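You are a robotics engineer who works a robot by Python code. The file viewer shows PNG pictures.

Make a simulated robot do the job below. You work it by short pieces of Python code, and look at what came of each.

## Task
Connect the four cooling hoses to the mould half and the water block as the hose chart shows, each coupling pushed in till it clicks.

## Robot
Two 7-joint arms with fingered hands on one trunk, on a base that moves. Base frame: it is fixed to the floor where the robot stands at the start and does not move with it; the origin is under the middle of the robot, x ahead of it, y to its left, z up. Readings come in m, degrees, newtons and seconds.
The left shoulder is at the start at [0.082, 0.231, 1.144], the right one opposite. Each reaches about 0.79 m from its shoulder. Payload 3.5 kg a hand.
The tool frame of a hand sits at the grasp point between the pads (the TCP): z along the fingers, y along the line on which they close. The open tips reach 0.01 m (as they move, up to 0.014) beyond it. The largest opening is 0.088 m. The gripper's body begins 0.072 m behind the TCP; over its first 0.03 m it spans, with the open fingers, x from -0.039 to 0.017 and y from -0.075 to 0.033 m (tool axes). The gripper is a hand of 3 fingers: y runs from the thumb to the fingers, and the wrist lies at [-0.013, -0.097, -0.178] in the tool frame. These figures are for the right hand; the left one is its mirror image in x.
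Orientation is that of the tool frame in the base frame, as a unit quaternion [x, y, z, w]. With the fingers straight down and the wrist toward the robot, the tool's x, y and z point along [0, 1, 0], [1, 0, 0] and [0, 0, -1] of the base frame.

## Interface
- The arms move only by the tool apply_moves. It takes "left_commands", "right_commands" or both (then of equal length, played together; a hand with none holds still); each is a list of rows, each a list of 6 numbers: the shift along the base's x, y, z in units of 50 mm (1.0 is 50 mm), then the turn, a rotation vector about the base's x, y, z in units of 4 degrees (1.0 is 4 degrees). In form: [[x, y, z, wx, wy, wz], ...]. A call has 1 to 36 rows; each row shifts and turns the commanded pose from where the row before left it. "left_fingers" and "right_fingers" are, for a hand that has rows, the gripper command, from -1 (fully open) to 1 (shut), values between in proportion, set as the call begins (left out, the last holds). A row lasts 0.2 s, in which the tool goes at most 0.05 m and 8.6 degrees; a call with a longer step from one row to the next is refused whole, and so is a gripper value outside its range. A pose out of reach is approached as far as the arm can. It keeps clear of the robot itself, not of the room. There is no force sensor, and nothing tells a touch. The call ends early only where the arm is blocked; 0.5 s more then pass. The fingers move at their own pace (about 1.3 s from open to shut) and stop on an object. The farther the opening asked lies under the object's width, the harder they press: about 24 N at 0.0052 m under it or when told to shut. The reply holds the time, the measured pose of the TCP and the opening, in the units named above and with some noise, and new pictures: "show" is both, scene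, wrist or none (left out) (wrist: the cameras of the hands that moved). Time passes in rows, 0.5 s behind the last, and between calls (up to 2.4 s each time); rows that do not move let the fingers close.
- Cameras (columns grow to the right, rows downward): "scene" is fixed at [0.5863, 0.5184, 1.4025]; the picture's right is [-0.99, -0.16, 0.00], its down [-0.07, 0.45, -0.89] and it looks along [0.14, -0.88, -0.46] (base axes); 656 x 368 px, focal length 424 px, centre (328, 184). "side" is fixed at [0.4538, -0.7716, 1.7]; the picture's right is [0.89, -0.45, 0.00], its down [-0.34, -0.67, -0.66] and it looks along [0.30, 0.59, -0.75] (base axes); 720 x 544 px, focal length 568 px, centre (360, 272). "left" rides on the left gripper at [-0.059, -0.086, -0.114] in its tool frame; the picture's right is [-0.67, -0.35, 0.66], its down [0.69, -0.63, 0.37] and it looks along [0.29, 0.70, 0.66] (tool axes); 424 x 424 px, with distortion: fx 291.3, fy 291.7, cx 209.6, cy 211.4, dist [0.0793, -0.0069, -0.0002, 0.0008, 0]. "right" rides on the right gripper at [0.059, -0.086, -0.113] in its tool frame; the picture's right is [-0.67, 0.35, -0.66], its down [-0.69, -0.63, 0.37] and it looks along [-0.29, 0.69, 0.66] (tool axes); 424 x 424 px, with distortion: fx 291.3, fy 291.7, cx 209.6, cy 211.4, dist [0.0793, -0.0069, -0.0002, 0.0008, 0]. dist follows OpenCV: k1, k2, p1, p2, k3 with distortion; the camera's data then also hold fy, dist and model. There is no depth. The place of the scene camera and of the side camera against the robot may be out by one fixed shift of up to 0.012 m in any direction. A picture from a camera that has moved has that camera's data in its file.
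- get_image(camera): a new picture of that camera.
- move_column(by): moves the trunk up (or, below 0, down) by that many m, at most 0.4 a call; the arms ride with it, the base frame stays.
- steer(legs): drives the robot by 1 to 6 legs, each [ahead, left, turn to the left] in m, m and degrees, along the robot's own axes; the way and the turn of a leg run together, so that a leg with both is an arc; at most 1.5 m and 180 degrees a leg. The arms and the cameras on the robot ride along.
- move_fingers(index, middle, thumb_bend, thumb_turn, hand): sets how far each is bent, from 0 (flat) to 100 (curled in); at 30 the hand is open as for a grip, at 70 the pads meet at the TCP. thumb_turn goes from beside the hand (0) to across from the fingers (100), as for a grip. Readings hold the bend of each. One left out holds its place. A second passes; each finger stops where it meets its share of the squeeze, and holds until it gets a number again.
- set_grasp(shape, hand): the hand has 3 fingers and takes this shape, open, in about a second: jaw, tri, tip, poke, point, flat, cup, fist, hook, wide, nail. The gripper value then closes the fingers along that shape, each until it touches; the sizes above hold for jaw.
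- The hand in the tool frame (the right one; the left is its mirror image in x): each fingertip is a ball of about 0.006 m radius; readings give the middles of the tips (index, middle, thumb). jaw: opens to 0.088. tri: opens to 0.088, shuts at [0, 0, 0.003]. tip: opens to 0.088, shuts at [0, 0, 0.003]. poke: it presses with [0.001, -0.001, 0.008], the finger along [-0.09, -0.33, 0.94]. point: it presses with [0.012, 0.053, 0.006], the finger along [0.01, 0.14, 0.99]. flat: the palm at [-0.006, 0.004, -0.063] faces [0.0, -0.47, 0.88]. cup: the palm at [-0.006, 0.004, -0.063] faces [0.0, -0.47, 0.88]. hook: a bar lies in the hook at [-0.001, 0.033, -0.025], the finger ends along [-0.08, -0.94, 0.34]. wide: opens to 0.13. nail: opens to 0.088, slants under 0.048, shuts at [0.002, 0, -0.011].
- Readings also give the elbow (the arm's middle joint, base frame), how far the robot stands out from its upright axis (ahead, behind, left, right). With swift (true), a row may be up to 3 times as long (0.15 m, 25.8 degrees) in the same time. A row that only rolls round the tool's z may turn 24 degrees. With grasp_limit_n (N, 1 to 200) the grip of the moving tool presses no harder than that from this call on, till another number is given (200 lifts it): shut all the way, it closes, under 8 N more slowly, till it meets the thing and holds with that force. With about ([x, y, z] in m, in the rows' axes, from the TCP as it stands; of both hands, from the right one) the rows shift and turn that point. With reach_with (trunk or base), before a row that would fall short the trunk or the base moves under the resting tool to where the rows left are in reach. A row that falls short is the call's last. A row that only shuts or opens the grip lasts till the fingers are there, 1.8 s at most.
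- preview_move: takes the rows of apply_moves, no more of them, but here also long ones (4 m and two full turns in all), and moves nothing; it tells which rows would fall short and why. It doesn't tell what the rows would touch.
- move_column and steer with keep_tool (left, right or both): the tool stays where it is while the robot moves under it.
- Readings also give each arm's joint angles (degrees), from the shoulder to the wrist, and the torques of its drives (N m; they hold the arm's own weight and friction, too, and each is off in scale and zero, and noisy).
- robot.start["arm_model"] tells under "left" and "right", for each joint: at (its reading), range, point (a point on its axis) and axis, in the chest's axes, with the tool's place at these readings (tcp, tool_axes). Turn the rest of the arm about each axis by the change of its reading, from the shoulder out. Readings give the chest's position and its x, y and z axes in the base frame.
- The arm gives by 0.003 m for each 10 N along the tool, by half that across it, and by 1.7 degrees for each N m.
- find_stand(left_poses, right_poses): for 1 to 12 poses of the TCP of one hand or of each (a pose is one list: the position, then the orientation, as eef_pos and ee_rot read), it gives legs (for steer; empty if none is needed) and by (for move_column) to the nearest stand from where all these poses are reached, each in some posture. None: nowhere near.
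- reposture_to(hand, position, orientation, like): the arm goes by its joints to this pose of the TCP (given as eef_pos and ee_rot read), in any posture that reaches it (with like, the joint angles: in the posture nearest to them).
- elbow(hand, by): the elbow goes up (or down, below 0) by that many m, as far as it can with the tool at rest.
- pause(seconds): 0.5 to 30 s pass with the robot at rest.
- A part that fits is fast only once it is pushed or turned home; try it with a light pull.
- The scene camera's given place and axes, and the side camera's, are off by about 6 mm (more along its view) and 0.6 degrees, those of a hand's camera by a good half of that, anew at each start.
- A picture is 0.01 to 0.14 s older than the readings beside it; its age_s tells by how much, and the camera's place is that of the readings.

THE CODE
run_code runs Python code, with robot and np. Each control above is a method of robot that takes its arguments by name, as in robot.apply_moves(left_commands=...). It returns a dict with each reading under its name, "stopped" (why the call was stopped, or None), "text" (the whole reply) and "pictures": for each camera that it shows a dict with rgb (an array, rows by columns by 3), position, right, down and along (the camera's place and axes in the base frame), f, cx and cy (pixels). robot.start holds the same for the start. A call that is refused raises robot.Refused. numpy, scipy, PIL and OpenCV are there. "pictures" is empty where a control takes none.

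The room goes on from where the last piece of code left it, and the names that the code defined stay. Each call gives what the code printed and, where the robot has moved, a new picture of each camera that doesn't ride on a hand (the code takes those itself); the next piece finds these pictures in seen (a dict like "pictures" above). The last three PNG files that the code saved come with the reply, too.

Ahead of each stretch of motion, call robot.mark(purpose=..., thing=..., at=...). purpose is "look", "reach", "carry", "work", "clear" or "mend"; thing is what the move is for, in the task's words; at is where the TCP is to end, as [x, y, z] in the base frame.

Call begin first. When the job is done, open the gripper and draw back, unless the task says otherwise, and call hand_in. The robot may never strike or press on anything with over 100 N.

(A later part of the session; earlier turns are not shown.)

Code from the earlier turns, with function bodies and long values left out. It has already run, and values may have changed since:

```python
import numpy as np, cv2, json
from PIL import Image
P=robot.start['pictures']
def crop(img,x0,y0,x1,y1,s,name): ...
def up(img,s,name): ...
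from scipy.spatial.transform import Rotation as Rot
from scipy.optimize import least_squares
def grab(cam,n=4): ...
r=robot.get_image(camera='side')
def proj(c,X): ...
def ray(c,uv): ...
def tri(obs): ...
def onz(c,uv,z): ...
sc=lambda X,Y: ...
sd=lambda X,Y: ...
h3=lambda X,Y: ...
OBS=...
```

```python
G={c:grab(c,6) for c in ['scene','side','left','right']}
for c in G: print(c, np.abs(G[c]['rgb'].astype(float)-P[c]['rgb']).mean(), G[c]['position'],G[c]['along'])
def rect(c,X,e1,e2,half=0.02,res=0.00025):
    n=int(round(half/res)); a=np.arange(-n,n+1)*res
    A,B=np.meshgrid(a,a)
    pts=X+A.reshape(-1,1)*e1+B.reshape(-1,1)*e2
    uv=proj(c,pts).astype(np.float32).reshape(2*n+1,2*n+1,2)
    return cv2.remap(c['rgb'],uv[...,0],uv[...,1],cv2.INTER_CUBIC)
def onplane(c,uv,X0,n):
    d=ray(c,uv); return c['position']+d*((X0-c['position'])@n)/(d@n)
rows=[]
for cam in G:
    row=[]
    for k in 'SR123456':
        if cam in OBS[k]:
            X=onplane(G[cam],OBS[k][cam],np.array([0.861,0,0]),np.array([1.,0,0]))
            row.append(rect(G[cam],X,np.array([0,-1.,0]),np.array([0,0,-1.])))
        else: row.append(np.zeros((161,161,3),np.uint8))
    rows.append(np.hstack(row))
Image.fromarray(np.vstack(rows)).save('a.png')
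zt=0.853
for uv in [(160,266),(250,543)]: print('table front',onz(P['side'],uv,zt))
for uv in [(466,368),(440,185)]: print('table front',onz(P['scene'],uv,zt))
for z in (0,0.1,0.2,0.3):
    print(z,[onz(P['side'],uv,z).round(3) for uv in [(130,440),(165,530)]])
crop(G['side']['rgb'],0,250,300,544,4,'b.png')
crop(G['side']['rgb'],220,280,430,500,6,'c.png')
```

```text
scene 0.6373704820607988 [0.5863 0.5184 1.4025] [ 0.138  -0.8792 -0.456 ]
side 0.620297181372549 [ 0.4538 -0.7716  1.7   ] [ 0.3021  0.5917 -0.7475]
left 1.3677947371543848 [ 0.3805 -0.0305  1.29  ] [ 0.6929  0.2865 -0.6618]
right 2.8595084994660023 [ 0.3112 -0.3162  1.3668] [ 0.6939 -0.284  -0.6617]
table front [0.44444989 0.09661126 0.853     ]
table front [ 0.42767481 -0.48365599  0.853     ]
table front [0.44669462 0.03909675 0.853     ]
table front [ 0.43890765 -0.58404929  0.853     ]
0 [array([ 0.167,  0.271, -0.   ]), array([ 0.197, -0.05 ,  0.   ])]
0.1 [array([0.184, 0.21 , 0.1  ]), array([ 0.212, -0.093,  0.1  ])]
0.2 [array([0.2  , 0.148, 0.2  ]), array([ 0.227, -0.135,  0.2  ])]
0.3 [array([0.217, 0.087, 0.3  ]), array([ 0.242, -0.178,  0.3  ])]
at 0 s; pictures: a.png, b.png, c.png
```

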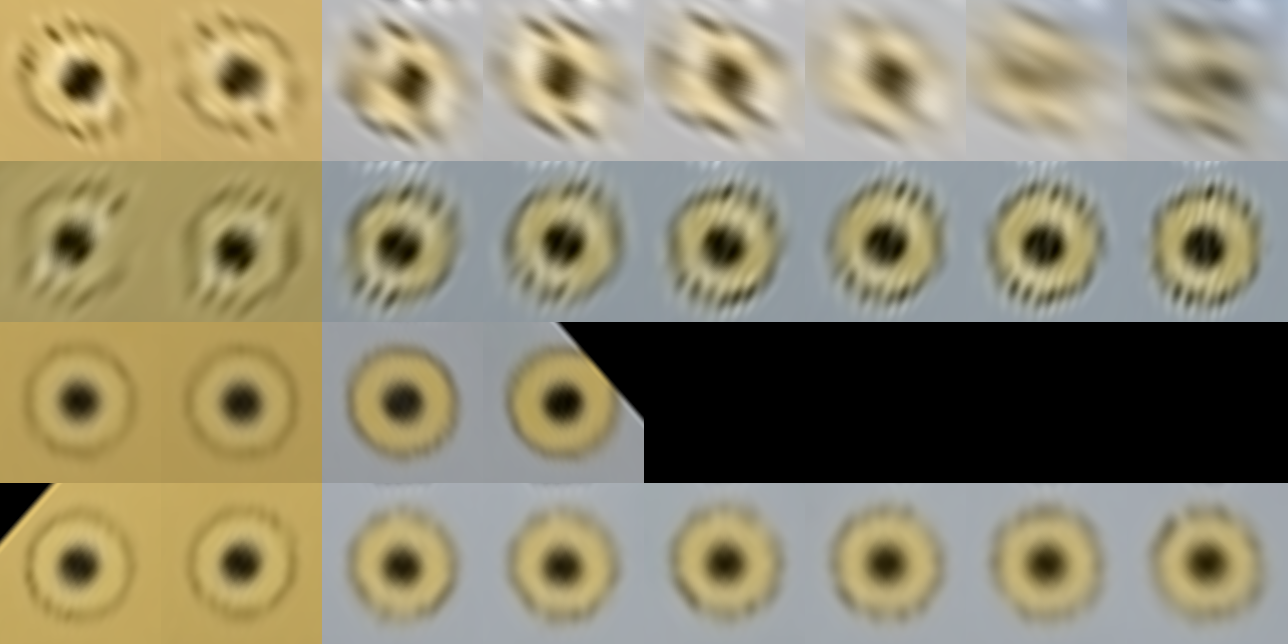

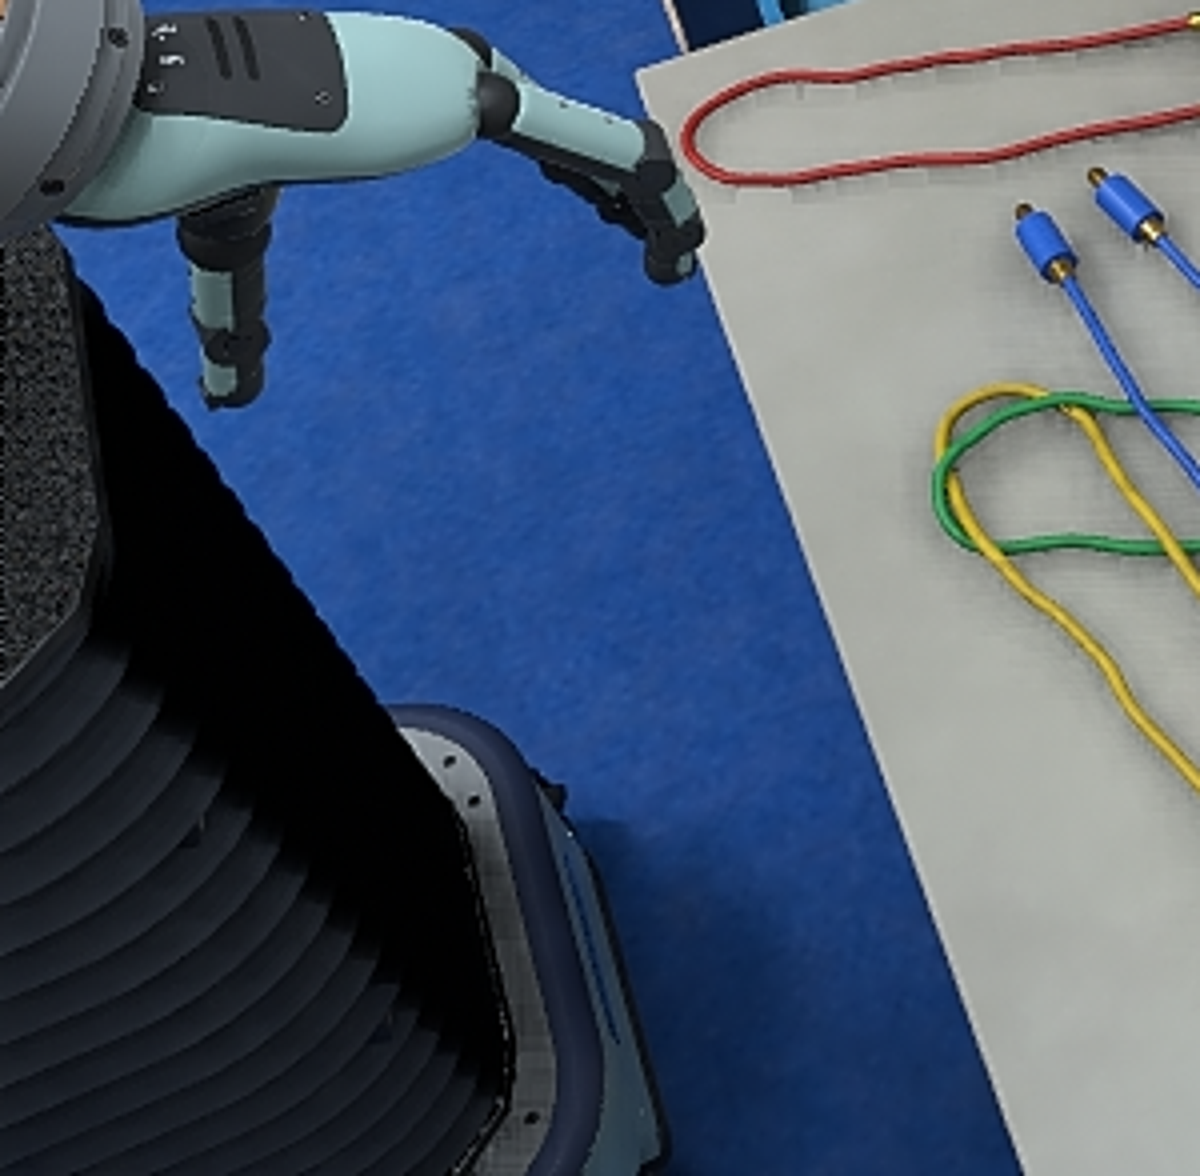

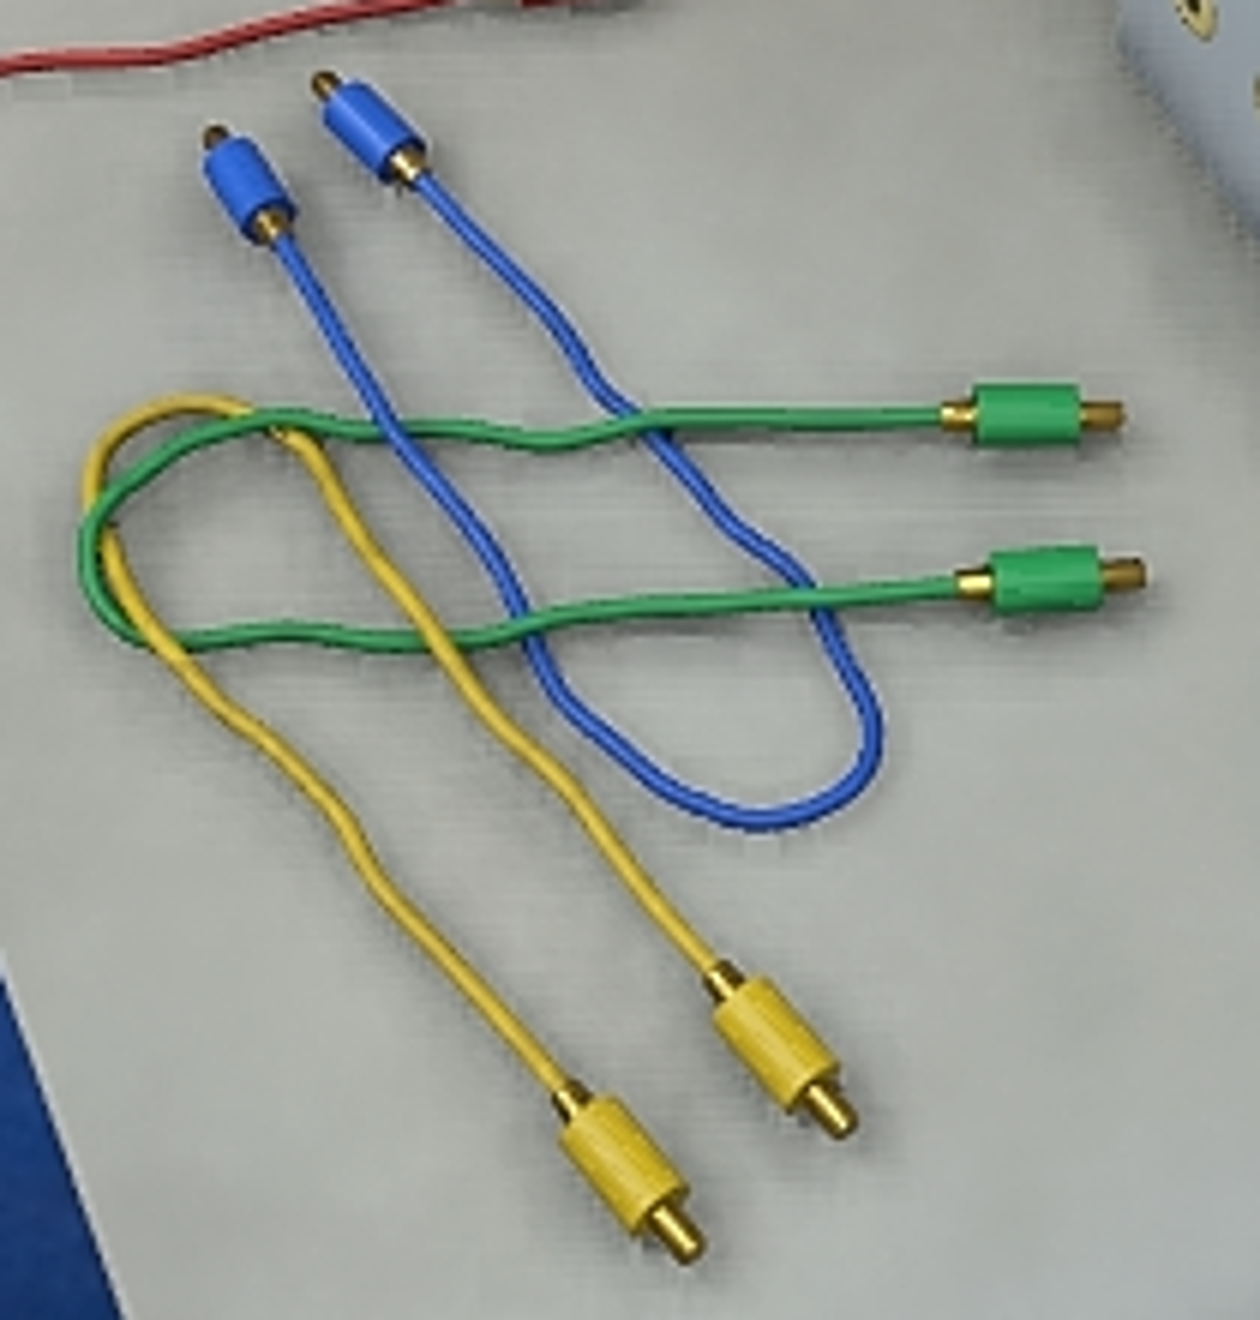

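```python
def portpix(c,X0,thr=0.6):
    X=np.array(X0,float); e1=np.array([0,-1.,0]); e2=np.array([0,0,-1.]); res=0.00025
    for it in range(4):
        im=rect(c,X,e1,e2,0.012,res).astype(float)[...,:2].mean(2)
        n=im.shape[0]//2; A,B=np.meshgrid(np.arange(-n,n+1)*res,np.arange(-n,n+1)*res); rr=np.hypot(A,B)
        bg=np.median(im[(rr>0.008)&(rr<0.011)]); mn=im[rr<0.008].min()
        w=np.clip((bg-im)/(bg-mn)-0.2,0,thr)*(rr<0.0085)
        X=X+e1*(w*A).sum()/w.sum()+e2*(w*B).sum()/w.sum()
    return proj(c,X)[0]
def toolpose(read,hand):
    return np.array(read[hand+'_eef_pos']),Rot.from_quat(read[hand+'_ee_rot']).as_matrix()
def camR(c): 
    M=np.stack([c['right'],c['down'],c['along']],1); U,_,V=np.linalg.svd(M); return U@V
def adj(c,d):
    # d: shift (3) and turn (3) in the camera's own axes
    R=camR(c); o=dict(c); o['position']=np.array(c['position'])+R@d[:3]
    R2=R@Rot.from_rotvec(d[3:6]).as_matrix(); o['right'],o['down'],o['along']=R2.T; return o
VIEWS=[]  # dict(cam,pic,obs={name:(uv,sigma)})
for cam in ['scene','side','left','right']:
    pic=dict(P[cam]); 
    if cam in('scene','side'): pic['rgb']=G[cam]['rgb']
    ob={}
    for k,o in OBS.items():
        if cam not in o: continue
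        uv=np.array(o[cam]); s=0.6
        if k in list('SR123456'):
            X=onplane(pic,uv,np.array([0.861,0,0]),np.array([1.,0,0])); uv=portpix(pic,X); s=0.15 if cam!='scene' else 0.3
        if k in('mBR','mBL','wbBL','wbBR','mTR'): s=1.0
        ob[k]=(uv,s)
    VIEWS.append(dict(cam=cam,pic=pic,obs=ob))
PT={k:tri([(P[c],np.array(uv)) for c,uv in o.items()])[0] for k,o in OBS.items()}
CAL={c:np.zeros(6) for c in ['scene','side','left','right']}
def BA(verbose=True,sp=0.0005,sr=0.12):
    global PT,CAL,SHIFT,VD,COV
    names=[k for k in PT if sum(k in v['obs'] for v in VIEWS)>=1]
    hv=[i for i,v in enumerate(VIEWS) if v['cam'] in('left','right')]
    cams=['scene','side','left','right']
    x0=np.concatenate([np.concatenate([CAL[c] for c in cams]),np.zeros(3),np.concatenate([PT[k] for k in names]),np.zeros(6*len(hv))])
    def unpack(x):
        cal={c:x[6*i:6*i+6] for i,c in enumerate(cams)}; sh=x[24:27]
        pts={k:x[27+3*i:30+3*i] for i,k in enumerate(names)}; o=27+3*len(names)
        vd={j:x[o+6*i:o+6*i+6] for i,j in enumerate(hv)}; return cal,sh,pts,vd
    def f(x,show=False):
        cal,sh,pts,vd=unpack(x); r=[]
        for j,v in enumerate(VIEWS):
            c=adj(v['pic'],cal[v['cam']]+(vd[j] if j in vd else 0))
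            ks=list(v['obs']); 
            e=proj(c,np.array([pts[k] for k in ks]))-np.array([v['obs'][k][0] for k in ks])
            r.append((e/np.array([v['obs'][k][1] for k in ks])[:,None]).ravel())
            if show: print(j,v['cam'],'rms',np.sqrt((e**2).mean()).round(2),'worst',ks[np.abs(e).max(1).argmax()],np.abs(e).max().round(2),(np.r_[vd[j][:3]*1e3,np.degrees(vd[j][3:])].round(2) if j in vd else ''))
            if j in vd: r.append(vd[j]/np.r_[[sp]*3,[np.radians(sr)]*3])
        for c in cams:
            if c in('scene','side'):
                s=cal[c][:3]-camR(P[c]).T@sh; r.append(s/np.array([.004,.004,.007])); r.append(cal[c][3:]/np.radians(.45))
            else: r.append(cal[c][:3]/np.array([.0025,.0025,.004])); r.append(cal[c][3:]/np.radians(.3))
        r.append(sh/0.006)
        M=np.array([pts[k] for k in '123456']); r.append((np.diff(M,2,axis=0)/0.00005).ravel()); r.append([(M[0,2]-M[5,2])/0.0001,(pts['S'][2]-pts['R'][2])/0.0001])
        for a,b in[('wbTR','wbBR'),('wbTL','wbBL'),('mTL','mBL'),('mTR','mBR')]: r.append((pts[a]-pts[b])[:2]/0.001)
        zs=np.array([pts[k][2] for k in ['redA','redB','blueA','blueB','greenA','greenB','yelA','yelB']]); r.append((zs-zs.mean())/0.0005)
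        return np.concatenate([np.ravel(a) for a in r])
    s=least_squares(f,x0,loss='soft_l1',f_scale=2.0,x_scale=0.001)
    cal,SHIFT,pts,VD=unpack(s.x); CAL.update(cal); PT.update(pts)
    COV=np.linalg.inv(s.jac.T@s.jac); sdv=np.sqrt(np.diag(COV))
    if verbose:
        f(s.x,True)
        for i,c in enumerate(cams): print(c,(CAL[c][:3]*1e3).round(1),np.degrees(CAL[c][3:]).round(2),'+-',(sdv[6*i:6*i+3]*1e3).round(1))
        for i,k in enumerate(names):
            if verbose>1 or len(k)==1: print(k,PT[k].round(4),(sdv[27+3*i:30+3*i]*1e3).round(1))
BA(2)
DOWN=np.array([0,0,-1.])
def gori(hand,yaw,tilt):
    a=np.array([np.cos(np.radians(yaw)),np.sin(np.radians(yaw)),0]); t=np.radians(tilt)
    z=np.cos(t)*DOWN+np.sin(t)*a; x=-np.cos(t)*a+np.sin(t)*DOWN
    if hand=='left': x=-x
    return np.stack([x,np.cross(z,x),z],1)
def pose(p,R): return [float(v) for v in p]+[float(v) for v in Rot.from_matrix(R).as_quat()]
T=25
Lp=[pose(PT['redA'],gori('left',-13,T)),pose(PT['redB'],gori('left',-13,T)),pose(PT['blueA'],gori('left',97,T)),pose(PT['blueB'],gori('left',97,T))]+[pose(PT[k]-[0.018,0,0],gori('left',0,T)) for k in 'SR13']
Rp=[pose(PT['greenA'],gori('right',-25,T)),pose(PT['greenB'],gori('right',-22,T)),pose(PT['yelA'],gori('right',-80,T)),pose(PT['yelB'],gori('right',-80,T))]+[pose(PT[k]-[0.018,0,0],gori('right',0,T)) for k in '2456']
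for kw in [dict(left_poses=Lp,right_poses=Rp),dict(left_poses=Lp),dict(right_poses=Rp)]:
    print(robot.find_stand(**kw)['text'])
```

```text
0 scene rms 0.35 worst mTR 0.97 
1 side rms 0.33 worst mBL 1.18 
2 left rms 0.35 worst redA 0.86 [-0.04 -0.02  0.05 -0.02 -0.02 -0.03]
3 right rms 0.4 worst wbBL 1.21 [-0.02  0.04 -0.06 -0.01 -0.03 -0.02]
scene [-3.7 -4.1  5.2] [ 0.05  0.04 -0.11] +- [4.2 3.7 4.9]
side [3.5 6.7 3.4] [ 0.21  0.44 -0.46] +- [4.4 4.1 5. ]
left [-1.  -0.4  3.7] [-0.1  -0.12 -0.2 ] +- [2.3 2.2 3.1]
right [-0.5  1.1 -4.5] [-0.04 -0.21 -0.11] +- [2.2 2.3 3. ]
S [ 0.8675 -0.0155  0.9162] [4.3 2.8 4. ]
R [ 0.8667 -0.0894  0.9162] [4.3 2.7 4. ]
1 [ 0.8658 -0.2221  0.9156] [4.3 2.7 4. ]
2 [ 0.8653 -0.274   0.9156] [4.3 2.7 4. ]
3 [ 0.8648 -0.3259  0.9156] [4.3 2.8 4. ]
4 [ 0.8644 -0.3779  0.9156] [4.3 2.9 4. ]
5 [ 0.8639 -0.4298  0.9156] [4.4 3.1 4. ]
6 [ 0.8634 -0.4817  0.9156] [4.4 3.3 4. ]
redA [ 0.7333 -0.0253  0.8615] [3.8 2.7 4.2]
redB [ 0.7163 -0.0829  0.8613] [3.7 2.6 4.2]
blueA [ 0.6355 -0.1159  0.8615] [3.4 2.4 4.2]
blueB [ 0.594  -0.1208  0.8619] [3.2 2.4 4.2]
greenA [ 0.769  -0.3023  0.8615] [4.  2.8 4.2]
greenB [ 0.7467 -0.3526  0.8615] [3.9 2.8 4.2]
yelA [ 0.6174 -0.4409  0.8617] [3.5 2.9 4.2]
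yelB [ 0.57   -0.4524  0.8616] [3.3 2.9 4.2]
wbTR [ 0.8681 -0.1254  0.97  ] [4.3 2.7 3.8]
wbTL [0.8685 0.019  0.9704] [4.4 3.  3.8]
wbBR [ 0.8684 -0.1253  0.8535] [4.4 2.8 4.6]
wbBL [0.8689 0.0195 0.8539] [4.5 3.  4.6]
mTL [ 0.8668 -0.1845  0.98  ] [4.3 2.7 3.8]
mBL [ 0.867  -0.1847  0.8542] [4.4 2.8 4.6]
mBR [ 0.8664 -0.5194  0.8521] [4.8 3.6 5.5]
mTR [ 0.8662 -0.5196  0.9778] [4.7 3.6 4.4]
legs: [[0.3, -0.225, 0.0]]
by: 0.1
legs: [[0.225, -0.225, 0.0], [0.0, 0.0, -15.0]]
by: 0.0
legs: [[0.3, -0.225, 0.0]]
by: 0.1
at 0 s; pictures: scene, side
```

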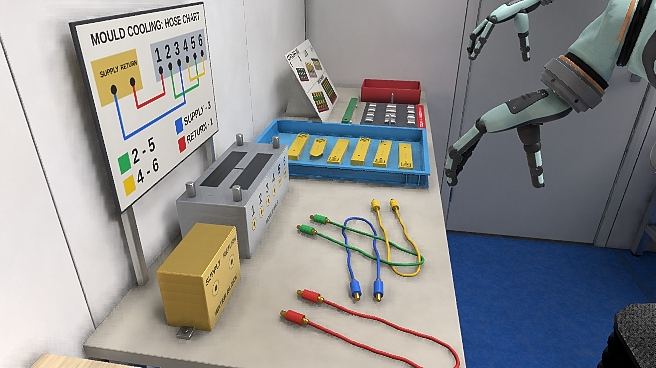

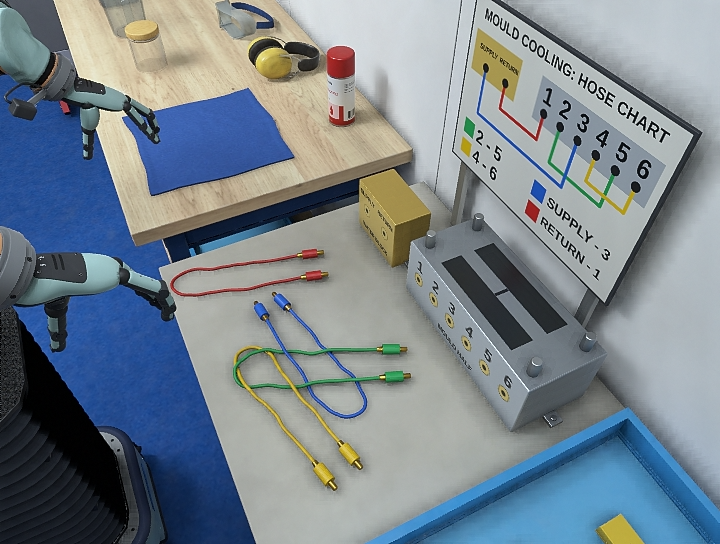

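```python
AM=robot.start['arm_model']
def fk(hand,q,chest=None,full=False):
    m=AM[hand]; R=np.eye(3); t=np.zeros(3); pts=[]
    for i in range(7):
        ax=np.array(m['axis'][i]); ax/=np.linalg.norm(ax); p=np.array(m['point'][i])
        pts.append(R@p+t)
        Ri=Rot.from_rotvec(ax*np.radians(q[i]-m['at'][i])).as_matrix()
        t=t+R@(p-Ri@p); R=R@Ri
    p=R@np.array(m['tcp'])+t; Rt=R@np.array(m['tool_axes']).T
    cp,cR=chest if chest is not None else CH0
    if full: return cp+cR@p,cR@Rt,np.array([cp+cR@a for a in pts])
    return cp+cR@p,cR@Rt
CH0=(np.array(robot.start['chest position']),np.array(robot.start['chest axes']).T)
print(fk('left',AM['left']['at'],full=True))
def ik(hand,p,R,q0,chest=None):
    lo,hi=np.array(AM[hand]['range']).T
    def f(q):
        a,B=fk(hand,q,chest); return np.r_[(a-p)*1000,Rot.from_matrix(B@R.T).as_rotvec()*200,(q-q0)*0.003]
    s=least_squares(f,np.clip(q0,lo+3.1,hi-3.1),bounds=(lo+3,hi-3)); return s.x,np.linalg.norm(s.fun[:6])
def rows_between(p0,R0,p1,R1,n=None,ds=0.04,da=7.0):
    rv=Rot.from_matrix(R1@R0.T).as_rotvec(); d=np.array(p1)-p0
    if n is None: n=max(1,int(np.ceil(max(np.linalg.norm(d)/ds,np.degrees(np.linalg.norm(rv))/da))))
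    return [list(np.r_[d/n/0.05,np.degrees(rv)/n/4])]*n
def prev(hand,way,p0,R0):
    rows=[]
    for p,R in way:
        rows+=rows_between(p0,R0,p,R,n=1); p0,R0=p,R
    return robot.preview_move(**{hand+'_commands':[[float(v) for v in r] for r in rows]})
for dx,dy in[(0.2,-0.25),(0.25,-0.25)]:
  for T in (25,35):
    s=np.array([dx,dy,0]); U=np.array([0,0,0.07]); B=np.array([0.018,0,0])
    print('=====',dx,dy,T)
    for hand,seqs in [('left',[[('redA',-13,'R'),('redB',-13,'1')],[('blueA',97,'S'),('blueB',97,'3')]]),('right',[[('greenA',-25,'2'),('greenB',-22,'5')],[('yelA',-80,'6'),('yelB',-80,'4')]])]:
        for seq in seqs:
            way=[]
            for c,yaw,port in seq:
                way+=[(PT[c]+U-s,gori(hand,yaw,T)),(PT[c]-s,gori(hand,yaw,T)),(PT[port]-3*B-s,gori(hand,0,T)),(PT[port]-B-s,gori(hand,0,T))]
            p0,R0=toolpose(robot.start,hand)
            r=prev(hand,way,p0,R0); print(hand,seq,r['text'])
```

```text
(array([0.46436511, 0.03023831, 1.17916614]), array([[-9.49530000e-04,  1.00006020e+00,  1.52937000e-03],
       [ 1.00000151e+00,  9.04530000e-04, -2.81960000e-04],
       [-2.55970000e-04,  1.53036000e-03, -1.00006174e+00]]), array([[0.06164685, 0.17320672, 1.1158841 ],
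       [0.08227086, 0.23107583, 1.1436935 ],
       [0.14964855, 0.26632174, 1.192491  ],
       [0.31562532, 0.32218766, 1.31341132],
       [0.34783647, 0.23545935, 1.33881856],
       [0.3671898 , 0.0428391 , 1.35682801],
       [0.40028028, 0.04288839, 1.31292358]]))
===== 0.2 -0.25 25
left [('redA', -13, 'R'), ('redB', -13, '1')] every row is in reach
left fingertips at the last pose, as now bent (base frame): [[0.642, -0.02, 0.914], [0.655, -0.021, 0.919], [0.646, 0.079, 0.917]]
left [('blueA', 97, 'S'), ('blueB', 97, '3')] every row is in reach
left fingertips at the last pose, as now bent (base frame): [[0.641, -0.124, 0.913], [0.654, -0.125, 0.918], [0.645, -0.025, 0.916]]
right [('greenA', -25, '2'), ('greenB', -22, '5')] right hand would fall short: row 1, 2, 3, 4, 5, 6, 7, 8 (row 1: joint 1, 2 at its end (1 is at the shoulder); short by 0.124 m and 18.0 degrees; another posture of the arm reaches the last pose; with reach_with the robot looks for a place from which the rows are in reach)
right fingertips at the last pose, as now bent (base frame): [[0.641, -0.129, 0.914], [0.654, -0.128, 0.919], [0.645, -0.228, 0.917]]
right [('yelA', -80, '6'), ('yelB', -80, '4')] right hand would fall short: row 1, 2, 3, 4, 5, 6, 7, 8 (row 1: joint 1, 2 at its end (1 is at the shoulder); short by 0.022 m and 2.0 degrees; another posture of the arm reaches the last pose; with reach_with the robot looks for a place from which the rows are in reach)
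right fingertips at the last pose, as now bent (base frame): [[0.641, -0.077, 0.914], [0.654, -0.076, 0.919], [0.646, -0.176, 0.917]]
===== 0.2 -0.25 35
left [('redA', -13, 'R'), ('redB', -13, '1')] every row is in reach
left fingertips at the last pose, as now bent (base frame): [[0.643, -0.02, 0.913], [0.655, -0.021, 0.92], [0.646, 0.079, 0.917]]
left [('blueA', 97, 'S'), ('blueB', 97, '3')] every row is in reach
left fingertips at the last pose, as now bent (base frame): [[0.642, -0.124, 0.913], [0.654, -0.125, 0.92], [0.645, -0.025, 0.917]]
right [('greenA', -25, '2'), ('greenB', -22, '5')] right hand would fall short: row 1, 2, 3, 4, 5, 6, 7, 8 (row 1: joint 1, 2 at its end (1 is at the shoulder); short by 0.128 m and 20.0 degrees; another posture of the arm reaches the last pose; with reach_with the robot looks for a place from which the rows are in reach)
right fingertips at the last pose, as now bent (base frame): [[0.642, -0.129, 0.914], [0.654, -0.128, 0.921], [0.645, -0.228, 0.917]]
right [('yelA', -80, '6'), ('yelB', -80, '4')] right hand would fall short: row 1, 2, 3, 4, 5, 6, 7, 8 (row 1: joint 1, 2 at its end (1 is at the shoulder); short by 0.051 m and 5.0 degrees; another posture of the arm reaches the last pose; with reach_with the robot looks for a place from which the rows are in reach)
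right fingertips at the last pose, as now bent (base frame): [[0.642, -0.077, 0.914], [0.654, -0.076, 0.921], [0.646, -0.176, 0.917]]
===== 0.25 -0.25 25
left [('redA', -13, 'R'), ('redB', -13, '1')] every row is in reach
left fingertips at the last pose, as now bent (base frame): [[0.592, -0.02, 0.914], [0.605, -0.021, 0.919], [0.596, 0.079, 0.917]]
left [('blueA', 97, 'S'), ('blueB', 97, '3')] every row is in reach
left fingertips at the last pose, as now bent (base frame): [[0.591, -0.124, 0.913], [0.604, -0.125, 0.918], [0.595, -0.025, 0.916]]
right [('greenA', -25, '2'), ('greenB', -22, '5')] right hand would fall short: row 1, 2, 3, 4, 5, 6, 7, 8 (row 1: joint 1, 2 at its end (1 is at the shoulder); short by 0.097 m and 14.0 degrees; another posture of the arm reaches the last pose; with reach_with the robot looks for a place from which the rows are in reach)
right fingertips at the last pose, as now bent (base frame): [[0.591, -0.129, 0.914], [0.604, -0.128, 0.919], [0.595, -0.228, 0.917]]
right [('yelA', -80, '6'), ('yelB', -80, '4')] right hand would fall short: row 1, 2, 3, 4, 5, 6, 7, 8 (row 1: joint 4 at its end (1 is at the shoulder); short by 0.112 m and 8.0 degrees; another posture of the arm reaches the last pose; with reach_with the robot looks for a place from which the rows are in reach)
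right fingertips at the last pose, as now bent (base frame): [[0.591, -0.077, 0.914], [0.604, -0.076, 0.919], [0.596, -0.176, 0.917]]
===== 0.25 -0.25 35
left [('redA', -13, 'R'), ('redB', -13, '1')] every row is in reach
left fingertips at the last pose, as now bent (base frame): [[0.593, -0.02, 0.913], [0.605, -0.021, 0.92], [0.596, 0.079, 0.917]]
left [('blueA', 97, 'S'), ('blueB', 97, '3')] every row is in reach
left fingertips at the last pose, as now bent (base frame): [[0.592, -0.124, 0.913], [0.604, -0.125, 0.92], [0.595, -0.025, 0.917]]
right [('greenA', -25, '2'), ('greenB', -22, '5')] right hand would fall short: row 1, 2, 3, 4, 5, 6, 7, 8 (row 1: joint 1, 2 at its end (1 is at the shoulder); short by 0.104 m and 16.0 degrees; another posture of the arm reaches the last pose; with reach_with the robot looks for a place from which the rows are in reach)
right fingertips at the last pose, as now bent (base frame): [[0.592, -0.129, 0.914], [0.604, -0.128, 0.921], [0.595, -0.228, 0.917]]
right [('yelA', -80, '6'), ('yelB', -80, '4')] right hand would fall short: row 1, 2, 3, 4, 5, 6, 7, 8 (row 1: joint 4 at its end (1 is at the shoulder); short by 0.116 m and 11.0 degrees; another posture of the arm reaches the last pose; with reach_with the robot looks for a place from which the rows are in reach)
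right fingertips at the last pose, as now bent (base frame): [[0.592, -0.077, 0.914], [0.604, -0.076, 0.921], [0.596, -0.176, 0.917]]
at 0 s; pictures: scene, side
```

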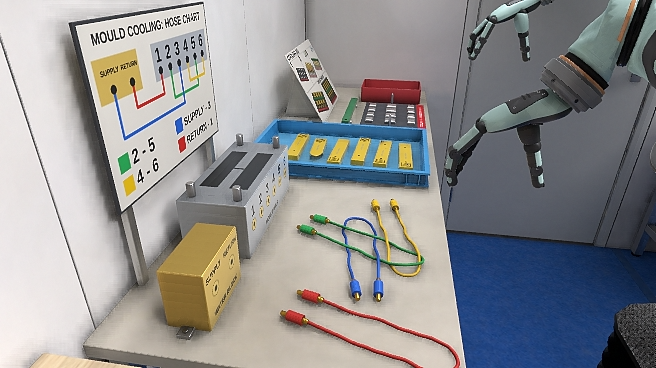

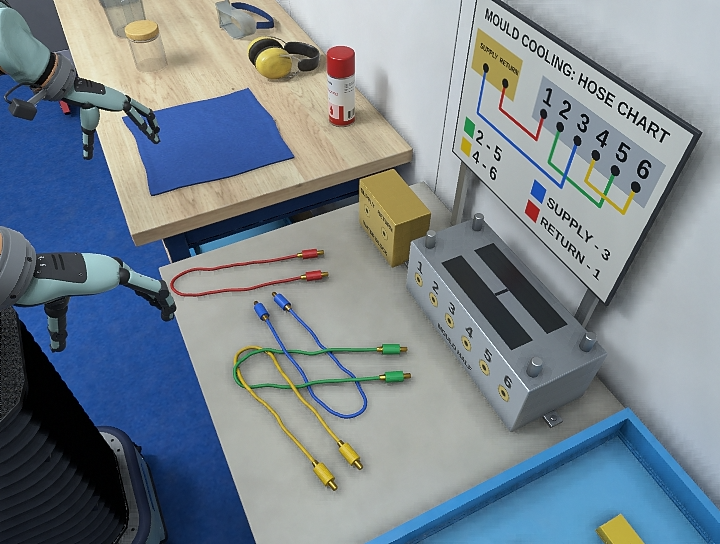

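```python
import time
def rotm(ax,a):
    K=np.array([[0,-ax[2],ax[1]],[ax[2],0,-ax[0]],[-ax[1],ax[0],0]]); return np.eye(3)+np.sin(a)*K+(1-np.cos(a))*K@K
AX={h:np.array(AM[h]['axis'])/np.linalg.norm(AM[h]['axis'],axis=1)[:,None] for h in AM}
def fkj(hand,q,chest=None):
    m=AM[hand]; cp,cR=chest if chest is not None else CH0; R=cR.copy(); t=cp.copy(); pts=[];axs=[]
    for i in range(7):
        p=np.array(m['point'][i]); pts.append(R@p+t); axs.append(R@AX[hand][i])
        Ri=rotm(AX[hand][i],np.radians(q[i]-m['at'][i])); t=t+R@(p-Ri@p); R=R@Ri
    p=R@np.array(m['tcp'])+t; Rt=R@np.array(m['tool_axes']).T; pts=np.array(pts); axs=np.array(axs)
    return p,Rt,pts,np.vstack([np.cross(axs,p-pts).T,axs.T])
def ik2(hand,p,R,q0,chest=None,it=60):
    lo,hi=np.array(AM[hand]['range']).T; q=np.array(q0,float)
    for i in range(it):
        a,B,pts,J=fkj(hand,q,chest); e=np.r_[p-a,0.2*Rot.from_matrix(R@B.T).as_rotvec()]
        if np.linalg.norm(e)<2e-4: return q,True
        J=J.copy(); J[3:]*=0.2
        dq=np.degrees(J.T@np.linalg.solve(J@J.T+1e-4*np.eye(6),e)); m=np.abs(dq).max()
        q=np.clip(q+dq*min(1,15/m),lo+2,hi-2)
    return q,False
rng=np.random.default_rng(0)
def sols(hand,p,R,n=60,chest=None):
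    lo,hi=np.array(AM[hand]['range']).T; out=[]
    for i in range(n):
        q,ok=ik2(hand,p,R,rng.uniform(lo,hi),chest)
        if ok: out.append(q)
    return out
s=np.array([0.2,-0.25,0])
for name,p,R in [('green',PT['greenA'],gori('right',-25,25)),('6',PT['6']-[.018,0,0],gori('right',0,25)),('2',PT['2']-[.018,0,0],gori('right',0,25)),('yelB',PT['yelB'],gori('right',-80,25))]:
    S=sols('right',p-s,R,50); print(name,len(S))
    for q in sorted(S,key=lambda q:(q[5]>0,q[2]))[::2]: print('  ',q.round(0),(fkj('right',q)[2][3]+s).round(2))
```

```text
green 25
   [ 123.   35. -135.  100.   21.  -21.   92.] [ 0.56 -0.51  1.25]
   [ 118.   39. -128.  101.   34.  -24.   74.] [ 0.57 -0.53  1.23]
   [ 111.   43. -118.  101.   45.  -29.   59.] [ 0.57 -0.56  1.21]
   [  41.   -5.   -4.   99.   45. -105.  -19.] [ 0.44 -0.43  0.87]
   [  41.  -12.    2.   99.   41. -107.  -25.] [ 0.43 -0.4   0.87]
   [  41.  -14.    4.   99.   39. -107.  -27.] [ 0.43 -0.39  0.88]
   [ 120.   38. -131.  101. -162.   23. -111.] [ 0.57 -0.52  1.24]
   [  90.   49.  -90.  101. -145.   47. -170.] [ 0.56 -0.61  1.12]
   [  90.   49.  -90.  101. -145.   47. -170.] [ 0.56 -0.61  1.12]
   [  61.   38.  -49.  101. -159.   74.  153.] [ 0.52 -0.61  0.98]
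   [  57.   35.  -44.  100. -162.   78.  147.] [ 0.52 -0.6   0.97]
   [ 42. -21.  11.  99. 145. 108.  77.] [ 0.42 -0.36  0.89]
   [ 42. -21.  11.  99. 145. 108.  77.] [ 0.42 -0.36  0.89]
6 32
   [ 118.   52. -145.   71. -144.  -44. -123.] [ 0.54 -0.6   1.24]
   [ 113.   57. -133.   72. -162.  -42. -112.] [ 0.54 -0.63  1.22]
   [  98.   63. -103.   72.  162.  -45.  -88.] [ 0.52 -0.66  1.18]
   [ 83.  63. -77.  72. 141. -55. -73.] [ 0.52 -0.68  1.13]
   [ 61.  47. -26.  71. 112. -85. -54.] [ 0.51 -0.65  1.02]
   [  69.    2.   48.   72.   67. -142.  -55.] [ 0.54 -0.46  0.98]
   [  70.    1.   50.   72.   66. -142.  -55.] [ 0.55 -0.45  0.98]
   [ 107.   60. -121.   72.  -20.   42.   56.] [ 0.53 -0.64  1.21]
   [  99.   63. -105.   72.  -40.   45.   67.] [ 0.52 -0.66  1.18]
   [ 71.  58. -52.  72. -91.  67.  81.] [ 0.51 -0.68  1.08]
   [  66.   55.  -42.   72. -101.   74.   80.] [ 0.51 -0.67  1.06]
   [  57.   37.   -8.   71. -139.  100.   68.] [ 0.51 -0.62  0.98]
   [  57.   31.    0.   71. -151.  108.   62.] [ 0.52 -0.6   0.97]
   [ 62.  11.  31.  71. 162. 133.  33.] [ 0.53 -0.5   0.96]
   [ 81.  -5.  73.  72. 113. 142.  -0.] [ 0.56 -0.41  1.02]
   [ 98.  -6. 102.  72.  95. 128.  -7.] [ 0.57 -0.39  1.09]
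2 24
   [ 119.   32. -132.   69. -162.  -25. -101.] [ 0.57 -0.5   1.23]
   [ 112.   37. -116.   70.  162.  -27.  -75.] [ 0.58 -0.53  1.2 ]
   [ 83.  37. -62.  70. 105. -58. -39.] [ 0.57 -0.56  1.08]
   [ 79.  34. -54.  70. 101. -63. -38.] [ 0.57 -0.56  1.06]
   [ 70.  25. -33.  69.  89. -80. -36.] [ 0.56 -0.53  1.01]
   [  66.   -7.   17.   69.   58. -111.  -47.] [ 0.52 -0.4   0.96]
   [  68.  -10.   24.   69.   53. -113.  -50.] [ 0.52 -0.39  0.97]
   [ 120.   31. -135.   69.   11.   26.   62.] [ 0.57 -0.49  1.23]
   [ 105.   40. -103.   70.  -57.   32.  104.] [ 0.58 -0.55  1.18]
   [  74.   30.  -43.   69. -125.   72.  104.] [ 0.56 -0.55  1.03]
   [ 67.  -9.  21.  69. 162. 112.  58.] [ 0.52 -0.39  0.97]
   [124. -16. 145.  69.  94.  82.  19.] [ 0.52 -0.3   1.18]
yelB 0
at 0 s; pictures: none, as the robot has not moved
```

```python
def chest_at(dx,dy,h,ch=None):
    cp,cR=ch or CH0; Z=Rot.from_euler('z',h,degrees=True).as_matrix(); return Z@cp+[dx,dy,0],Z@cR
def task(T):
    B=np.array([0.016,0,0])
    L=[(PT['redA'],-13),(PT['redB'],-13),(PT['blueA'],97),(PT['blueB'],97)]+[(PT[k]-B,0) for k in 'SR13']
    Rr=[(PT['greenA'],-25),(PT['greenB'],-22),(PT['yelA'],-80),(PT['yelB'],-80)]+[(PT[k]-B,0) for k in '2456']
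    return {'left':[(p,gori('left',y,T)) for p,y in L],'right':[(p,gori('right',y,T)) for p,y in Rr]}
def wd(hand,p,R,ch):
    w=p+R@np.array([-0.013 if hand=='right' else 0.013,-0.097,-0.178]); sh=ch[0]+ch[1]@np.array(AM[hand]['point'][1]); return np.linalg.norm(w-sh)
out=[]
for T in (25,30,35):
    tk=task(T); best=[]
    for dx in np.arange(0.1,0.26,0.01):
        for dy in np.arange(-0.35,-0.1,0.025):
            for h in (0,-5,-10,-15):
                ch=chest_at(dx,dy,h); d=np.array([wd(hd,p,R,ch) for hd in tk for p,R in tk[hd]])
                best.append((min(d.min()-0.25,0.6-d.max()),round(dx,2),round(dy,3),h,d.min().round(3),d.max().round(3)))
    best.sort(reverse=True); print(T,best[:3],[b for b in best if b[3]==0][:2])
for q4 in (2,30,45,60,90,120,135,144):
    q=np.array(AM['right']['at']); q[3]=q4; q[4:]=[140,-55,-73]; p,R,_,_=fkj('right',q); print(q4,wd('right',p,R,CH0))
for uv in [(15,312),(25,390)]: print([onz(P['side'],uv,z).round(3) for z in (0.7,0.8,0.9,1.0)])
for uv in [(614,322),(635,303)]: print([onz(P['scene'],uv,z).round(3) for z in (0.7,0.8,0.9,1.0)])
```

```text
25 [(np.float64(0.025804836185846725), np.float64(0.18), np.float64(-0.325), 0, np.float64(0.276), np.float64(0.566)), (np.float64(0.0252743235762678), np.float64(0.18), np.float64(-0.35), 0, np.float64(0.28), np.float64(0.575)), (np.float64(0.02488488640292741), np.float64(0.17), np.float64(-0.325), 0, np.float64(0.283), np.float64(0.575))] [(np.float64(0.025804836185846725), np.float64(0.18), np.float64(-0.325), 0, np.float64(0.276), np.float64(0.566)), (np.float64(0.0252743235762678), np.float64(0.18), np.float64(-0.35), 0, np.float64(0.28), np.float64(0.575))]
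30 [(np.float64(0.037976199350397366), np.float64(0.18), np.float64(-0.35), 0, np.float64(0.288), np.float64(0.562)), (np.float64(0.03787914440568951), np.float64(0.17), np.float64(-0.325), 0, np.float64(0.292), np.float64(0.562)), (np.float64(0.03549091170283769), np.float64(0.16), np.float64(-0.3), 0, np.float64(0.285), np.float64(0.564))] [(np.float64(0.037976199350397366), np.float64(0.18), np.float64(-0.35), 0, np.float64(0.288), np.float64(0.562)), (np.float64(0.03787914440568951), np.float64(0.17), np.float64(-0.325), 0, np.float64(0.292), np.float64(0.562))]
35 [(np.float64(0.050079643813790264), np.float64(0.17), np.float64(-0.325), 0, np.float64(0.3), np.float64(0.55)), (np.float64(0.04707557360832226), np.float64(0.18), np.float64(-0.35), 0, np.float64(0.297), np.float64(0.55)), (np.float64(0.046080410447156384), np.float64(0.18), np.float64(-0.3), -5, np.float64(0.297), np.float64(0.554))] [(np.float64(0.050079643813790264), np.float64(0.17), np.float64(-0.325), 0, np.float64(0.3), np.float64(0.55)), (np.float64(0.04707557360832226), np.float64(0.18), np.float64(-0.35), 0, np.float64(0.297), np.float64(0.55))]
2 0.5881101327839753
30 0.5821998990547709
45 0.5647097127233591
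60 0.5375647903729566
90 0.45633112411731747
120 0.34405942355202995
135 0.27862872071351913
144 0.23703539023153194
[array([0.122, 0.262, 0.7  ]), array([0.155, 0.159, 0.8  ]), array([0.189, 0.056, 0.9  ]), array([ 0.222, -0.048,  1.   ])]
[array([0.121, 0.043, 0.7  ]), array([ 0.155, -0.038,  0.8  ]), array([ 0.188, -0.12 ,  0.9  ]), array([ 0.221, -0.201,  1.   ])]
[array([ 0.067, -0.271,  0.7  ]), array([ 0.141, -0.158,  0.8  ]), array([ 0.215, -0.046,  0.9  ]), array([0.289, 0.066, 1.   ])]
[array([-0.008, -0.343,  0.7  ]), array([ 0.077, -0.22 ,  0.8  ]), array([ 0.162, -0.098,  0.9  ]), array([0.246, 0.025, 1.   ])]
at 0 s; pictures: none, as the robot has not moved
```

```python
T=30
s=np.array([0.18,-0.325,0]); U=np.array([0,0,0.07]); B=np.array([0.016,0,0])
for seq in [[('redA',-13,'R'),('redB',-13,'1')],[('blueA',97,'S'),('blueB',97,'3')]]:
    way=[]
    for c,yaw,port in seq:
        way+=[(PT[c]+U-s,gori('left',yaw,T)),(PT[c]-s,gori('left',yaw,T)),(PT[port]-3*B-s,gori('left',0,T)),(PT[port]-B-s,gori('left',0,T))]
    p0,R0=toolpose(robot.start,'left'); print(prev('left',way,p0,R0)['text'])
for name,p,R in [('greenA',PT['greenA'],gori('right',-25,T)),('6',PT['6']-B,gori('right',0,T)),('2',PT['2']-B,gori('right',0,T)),('yelB',PT['yelB'],gori('right',-80,T)),('yelA',PT['yelA'],gori('right',-80,T))]:
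    S=[q for q in sols('right',p-s,R,80) if q[5]<0]; print(name,len(S))
    for q in sorted(S,key=lambda q:q[2])[::2]: print('  ',q.round(0),(fkj('right',q)[2][3]+s).round(2))
for name,p,R in [('redA',PT['redA'],gori('left',-13,T)),('S',PT['S']-B,gori('left',0,T)),('3',PT['3']-B,gori('left',0,T)),('blueB',PT['blueB'],gori('left',97,T))]:
    S=[q for q in sols('left',p-s,R,60) if q[5]<0]; print(name,len(S))
    for q in sorted(S,key=lambda q:q[2])[::2]: print('  ',q.round(0),(fkj('left',q)[2][3]+s).round(2))
```

```text
every row is in reach
left fingertips at the last pose, as now bent (base frame): [[0.664, 0.055, 0.913], [0.677, 0.054, 0.919], [0.668, 0.154, 0.917]]
every row is in reach
left fingertips at the last pose, as now bent (base frame): [[0.663, -0.049, 0.913], [0.676, -0.05, 0.919], [0.667, 0.05, 0.916]]
greenA 23
   [ 128.   15. -142.   89.   20.  -21.  110.] [ 0.53 -0.48  1.25]
   [ 109.   31. -113.   90.   51.  -38.   57.] [ 0.56 -0.57  1.19]
   [ 94.  34. -92.  90.  56. -51.  41.] [ 0.56 -0.61  1.12]
   [ 84.  33. -77.  90.  56. -60.  32.] [ 0.55 -0.62  1.07]
   [ 73.  29. -63.  90.  55. -69.  23.] [ 0.54 -0.62  1.02]
   [ 70.  27. -58.  90.  54. -72.  20.] [ 0.53 -0.62  1.  ]
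   [ 63.  21. -47.  90.  51. -78.  13.] [ 0.51 -0.6   0.96]
   [ 58.  16. -39.  89.  48. -83.   7.] [ 0.5  -0.58  0.93]
   [ 51.   5. -26.  89.  41. -89.  -4.] [ 0.47 -0.54  0.9 ]
   [ 48.  -3. -17.  89.  36. -91. -13.] [ 0.45 -0.5   0.89]
   [ 45. -21.   1.  88.  22. -92. -31.] [ 0.41 -0.43  0.9 ]
   [ 45. -21.   1.  88.  22. -92. -31.] [ 0.41 -0.43  0.9 ]
6 25
   [ 120.   42. -145.   71. -134.  -35. -132.] [ 0.54 -0.63  1.24]
   [ 119.   43. -143.   71. -138.  -34. -130.] [ 0.54 -0.63  1.24]
   [ 114.   49. -130.   72. -162.  -30. -116.] [ 0.54 -0.66  1.22]
   [ 103.   54. -109.   72.  162.  -32.  -91.] [ 0.53 -0.69  1.19]
   [ 97.  55. -98.  72. 148. -36. -80.] [ 0.53 -0.71  1.16]
   [ 87.  55. -80.  72. 130. -44. -68.] [ 0.52 -0.72  1.13]
   [ 82.  54. -71.  72. 124. -49. -63.] [ 0.52 -0.72  1.11]
   [ 64.  39. -28.  71. 100. -78. -52.] [ 0.51 -0.69  1.01]
   [  59.   21.   -0.   71.   85. -101.  -51.] [ 0.51 -0.62  0.96]
   [  61.    9.   18.   71.   73. -114.  -54.] [ 0.51 -0.56  0.95]
   [  71.   -7.   48.   72.   51. -125.  -66.] [ 0.52 -0.48  0.98]
   [ 101.  -14.  105.   72.    0. -113. -103.] [ 0.53 -0.42  1.09]
   [ 102.  -14.  107.   72.   -1. -112. -104.] [ 0.53 -0.42  1.1 ]
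2 21
   [ 122.   14. -145.   56. -133.  -27. -114.] [ 0.55 -0.48  1.22]
   [ 118.   19. -132.   57. -162.  -23.  -97.] [ 0.56 -0.51  1.21]
   [ 112.   23. -117.   57.  162.  -24.  -74.] [ 0.56 -0.53  1.19]
   [100.  27. -91.  57. 121. -36. -48.] [ 0.57 -0.56  1.14]
   [ 93.  26. -76.  57. 108. -45. -43.] [ 0.57 -0.57  1.11]
   [ 75.  11. -28.  56.  75. -74. -42.] [ 0.54 -0.53  1.01]
   [ 72.   1.  -8.  56.  62. -84. -47.] [ 0.53 -0.49  0.99]
   [ 72.  -7.   7.  56.  51. -90. -52.] [ 0.51 -0.46  0.99]
   [ 73. -12.  16.  56.  45. -92. -56.] [ 0.51 -0.45  0.99]
   [ 76. -18.  31.  56.  34. -94. -62.] [ 0.5  -0.42  1.  ]
   [ 77. -20.  38.  57.  29. -94. -65.] [ 0.5  -0.41  1.01]
yelB 26
   [ 115.   34. -117.  134.   87. -110.  148.] [ 0.56 -0.58  1.22]
   [  77.   41.  -83.  135.  104. -162.  154.] [ 0.53 -0.67  1.05]
   [  77.   41.  -83.  135.  104. -162.  154.] [ 0.53 -0.67  1.05]
   [  77.   41.  -83.  135.  104. -162.  154.] [ 0.53 -0.67  1.05]
   [  25.    7.  -39.  133.   40. -162.   78.] [ 0.35 -0.57  0.83]
   [  25.    7.  -39.  133.   39. -161.   77.] [ 0.35 -0.57  0.83]
   [  17.   -4.  -34.  132.   11. -140.   47.] [ 0.3  -0.52  0.82]
   [   9.  -16.  -30.  132.   -8. -122.   25.] [ 0.26 -0.47  0.83]
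   [   6.  -21.  -29.  132.  -15. -115.   17.] [ 0.25 -0.44  0.84]
   [   6.  -21.  -29.  132.  -15. -114.   17.] [ 0.25 -0.44  0.84]
   [   6.  -21.  -29.  132.  -15. -114.   17.] [ 0.25 -0.44  0.84]
   [   6.  -21.  -29.  132.  -15. -114.   17.] [ 0.25 -0.44  0.84]
   [   6.  -21.  -29.  132.  -15. -114.   17.] [ 0.25 -0.44  0.84]
yelA 14
   [ 118.   33. -120.  125.   83.  -98.  136.] [ 0.55 -0.58  1.23]
   [  70.   38.  -72.  125.   90. -154.  132.] [ 0.52 -0.67  1.02]
   [  64.   36.  -66.  125.   92. -162.  132.] [ 0.51 -0.67  0.99]
   [  64.   36.  -66.  125.   92. -162.  132.] [ 0.51 -0.67  0.99]
   [  34.   10.  -37.  124.   45. -157.   80.] [ 0.4  -0.58  0.85]
   [  25.   -4.  -29.  123.   14. -136.   47.] [ 0.34 -0.52  0.83]
   [  18.  -18.  -23.  123.   -8. -118.   23.] [ 0.3  -0.45  0.84]
redA 14
   [ 107.   73. -133.   87. -160.  -44. -141.] [0.46 0.12 1.21]
   [ 106.   74. -132.   87. -162.  -44. -140.] [0.46 0.13 1.21]
   [  79.   80.  -90.   88.  162.  -48. -111.] [0.43 0.16 1.14]
   [  79.   80.  -90.   88.  162.  -48. -111.] [0.43 0.16 1.14]
   [ 40.  62. -23.  86. 127. -79. -78.] [0.4  0.15 1.01]
   [  46.   12.   37.   87.  116. -162.  -42.] [ 0.45 -0.04  0.89]
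   [  46.   12.   37.   87.  116. -162.  -42.] [ 0.45 -0.04  0.89]
S 23
   [ 111.   55. -145.   58. -139.  -55. -127.] [0.52 0.05 1.21]
   [ 104.   61. -125.   58. -162.  -53. -116.] [0.51 0.08 1.19]
   [ 87.  65. -88.  59. 162. -57. -96.] [0.49 0.11 1.14]
   [ 79.  63. -71.  59. 149. -62. -88.] [0.49 0.11 1.11]
   [ 68.  58. -46.  58. 132. -73. -78.] [0.49 0.11 1.07]
   [ 61.  49. -21.  58. 116. -87. -71.] [0.49 0.09 1.03]
   [ 61.  48. -18.  58. 114. -89. -70.] [0.49 0.08 1.02]
   [  71.   13.   53.   58.   63. -132.  -71.] [ 0.54 -0.06  1.  ]
   [  85.    8.   83.   59.   31. -131.  -88.] [ 0.56 -0.1   1.05]
   [  94.    8.  103.   59.    7. -124. -102.] [ 0.56 -0.11  1.09]
   [  97.    9.  109.   59.   -0. -121. -107.] [ 0.56 -0.11  1.1 ]
   [ 105.   13.  127.   58.  -24. -109. -119.] [ 0.57 -0.11  1.14]
3 21
   [ 122.   21. -145.   64. -129.  -27. -123.] [ 0.55 -0.13  1.23]
   [ 117.   27. -131.   64. -162.  -22. -104.] [ 0.56 -0.1   1.22]
   [ 117.   27. -131.   64. -162.  -22. -104.] [ 0.56 -0.1   1.22]
   [ 94.  35. -84.  64. 115. -39. -48.] [ 0.56 -0.04  1.13]
   [ 75.  24. -41.  64.  88. -68. -41.] [ 0.55 -0.06  1.03]
   [ 70.  15. -22.  63.  77. -81. -43.] [ 0.53 -0.09  0.99]
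   [ 67.   6.  -8.  63.  68. -89. -46.] [ 0.52 -0.12  0.98]
   [ 68.  -5.  11.  63.  55. -98. -53.] [ 0.51 -0.17  0.97]
   [  69.   -9.   18.   63.   50. -100.  -56.] [ 0.51 -0.18  0.97]
   [  74.  -17.   37.   64.   36. -103.  -64.] [ 0.5  -0.22  0.99]
   [  77.  -21.   46.   64.   30. -103.  -69.] [ 0.49 -0.24  1.  ]
blueB 17
   [ 123.   39. -131.  131.   87.  -95.  148.] [ 0.54 -0.05  1.26]
   [  94.   52. -101.  132.   95. -131.  149.] [0.53 0.05 1.15]
   [  73.   52.  -78.  132.  106. -160.  156.] [0.51 0.07 1.06]
   [  72.   52.  -77.  132.  107. -162.  157.] [0.51 0.08 1.05]
   [  18.   -9.  -17.  130.    1. -134.   41.] [ 0.31 -0.14  0.83]
   [  16.  -14.  -15.  129.   -8. -126.   31.] [ 0.3  -0.17  0.83]
   [  14.  -21.  -12.  129.  -16. -117.   22.] [ 0.29 -0.2   0.84]
   [  14.  -21.  -12.  129.  -16. -117.   22.] [ 0.29 -0.2   0.84]
   [  14.  -21.  -12.  129.  -16. -117.   22.] [ 0.29 -0.2   0.84]
at 0 s; pictures: scene, side
```

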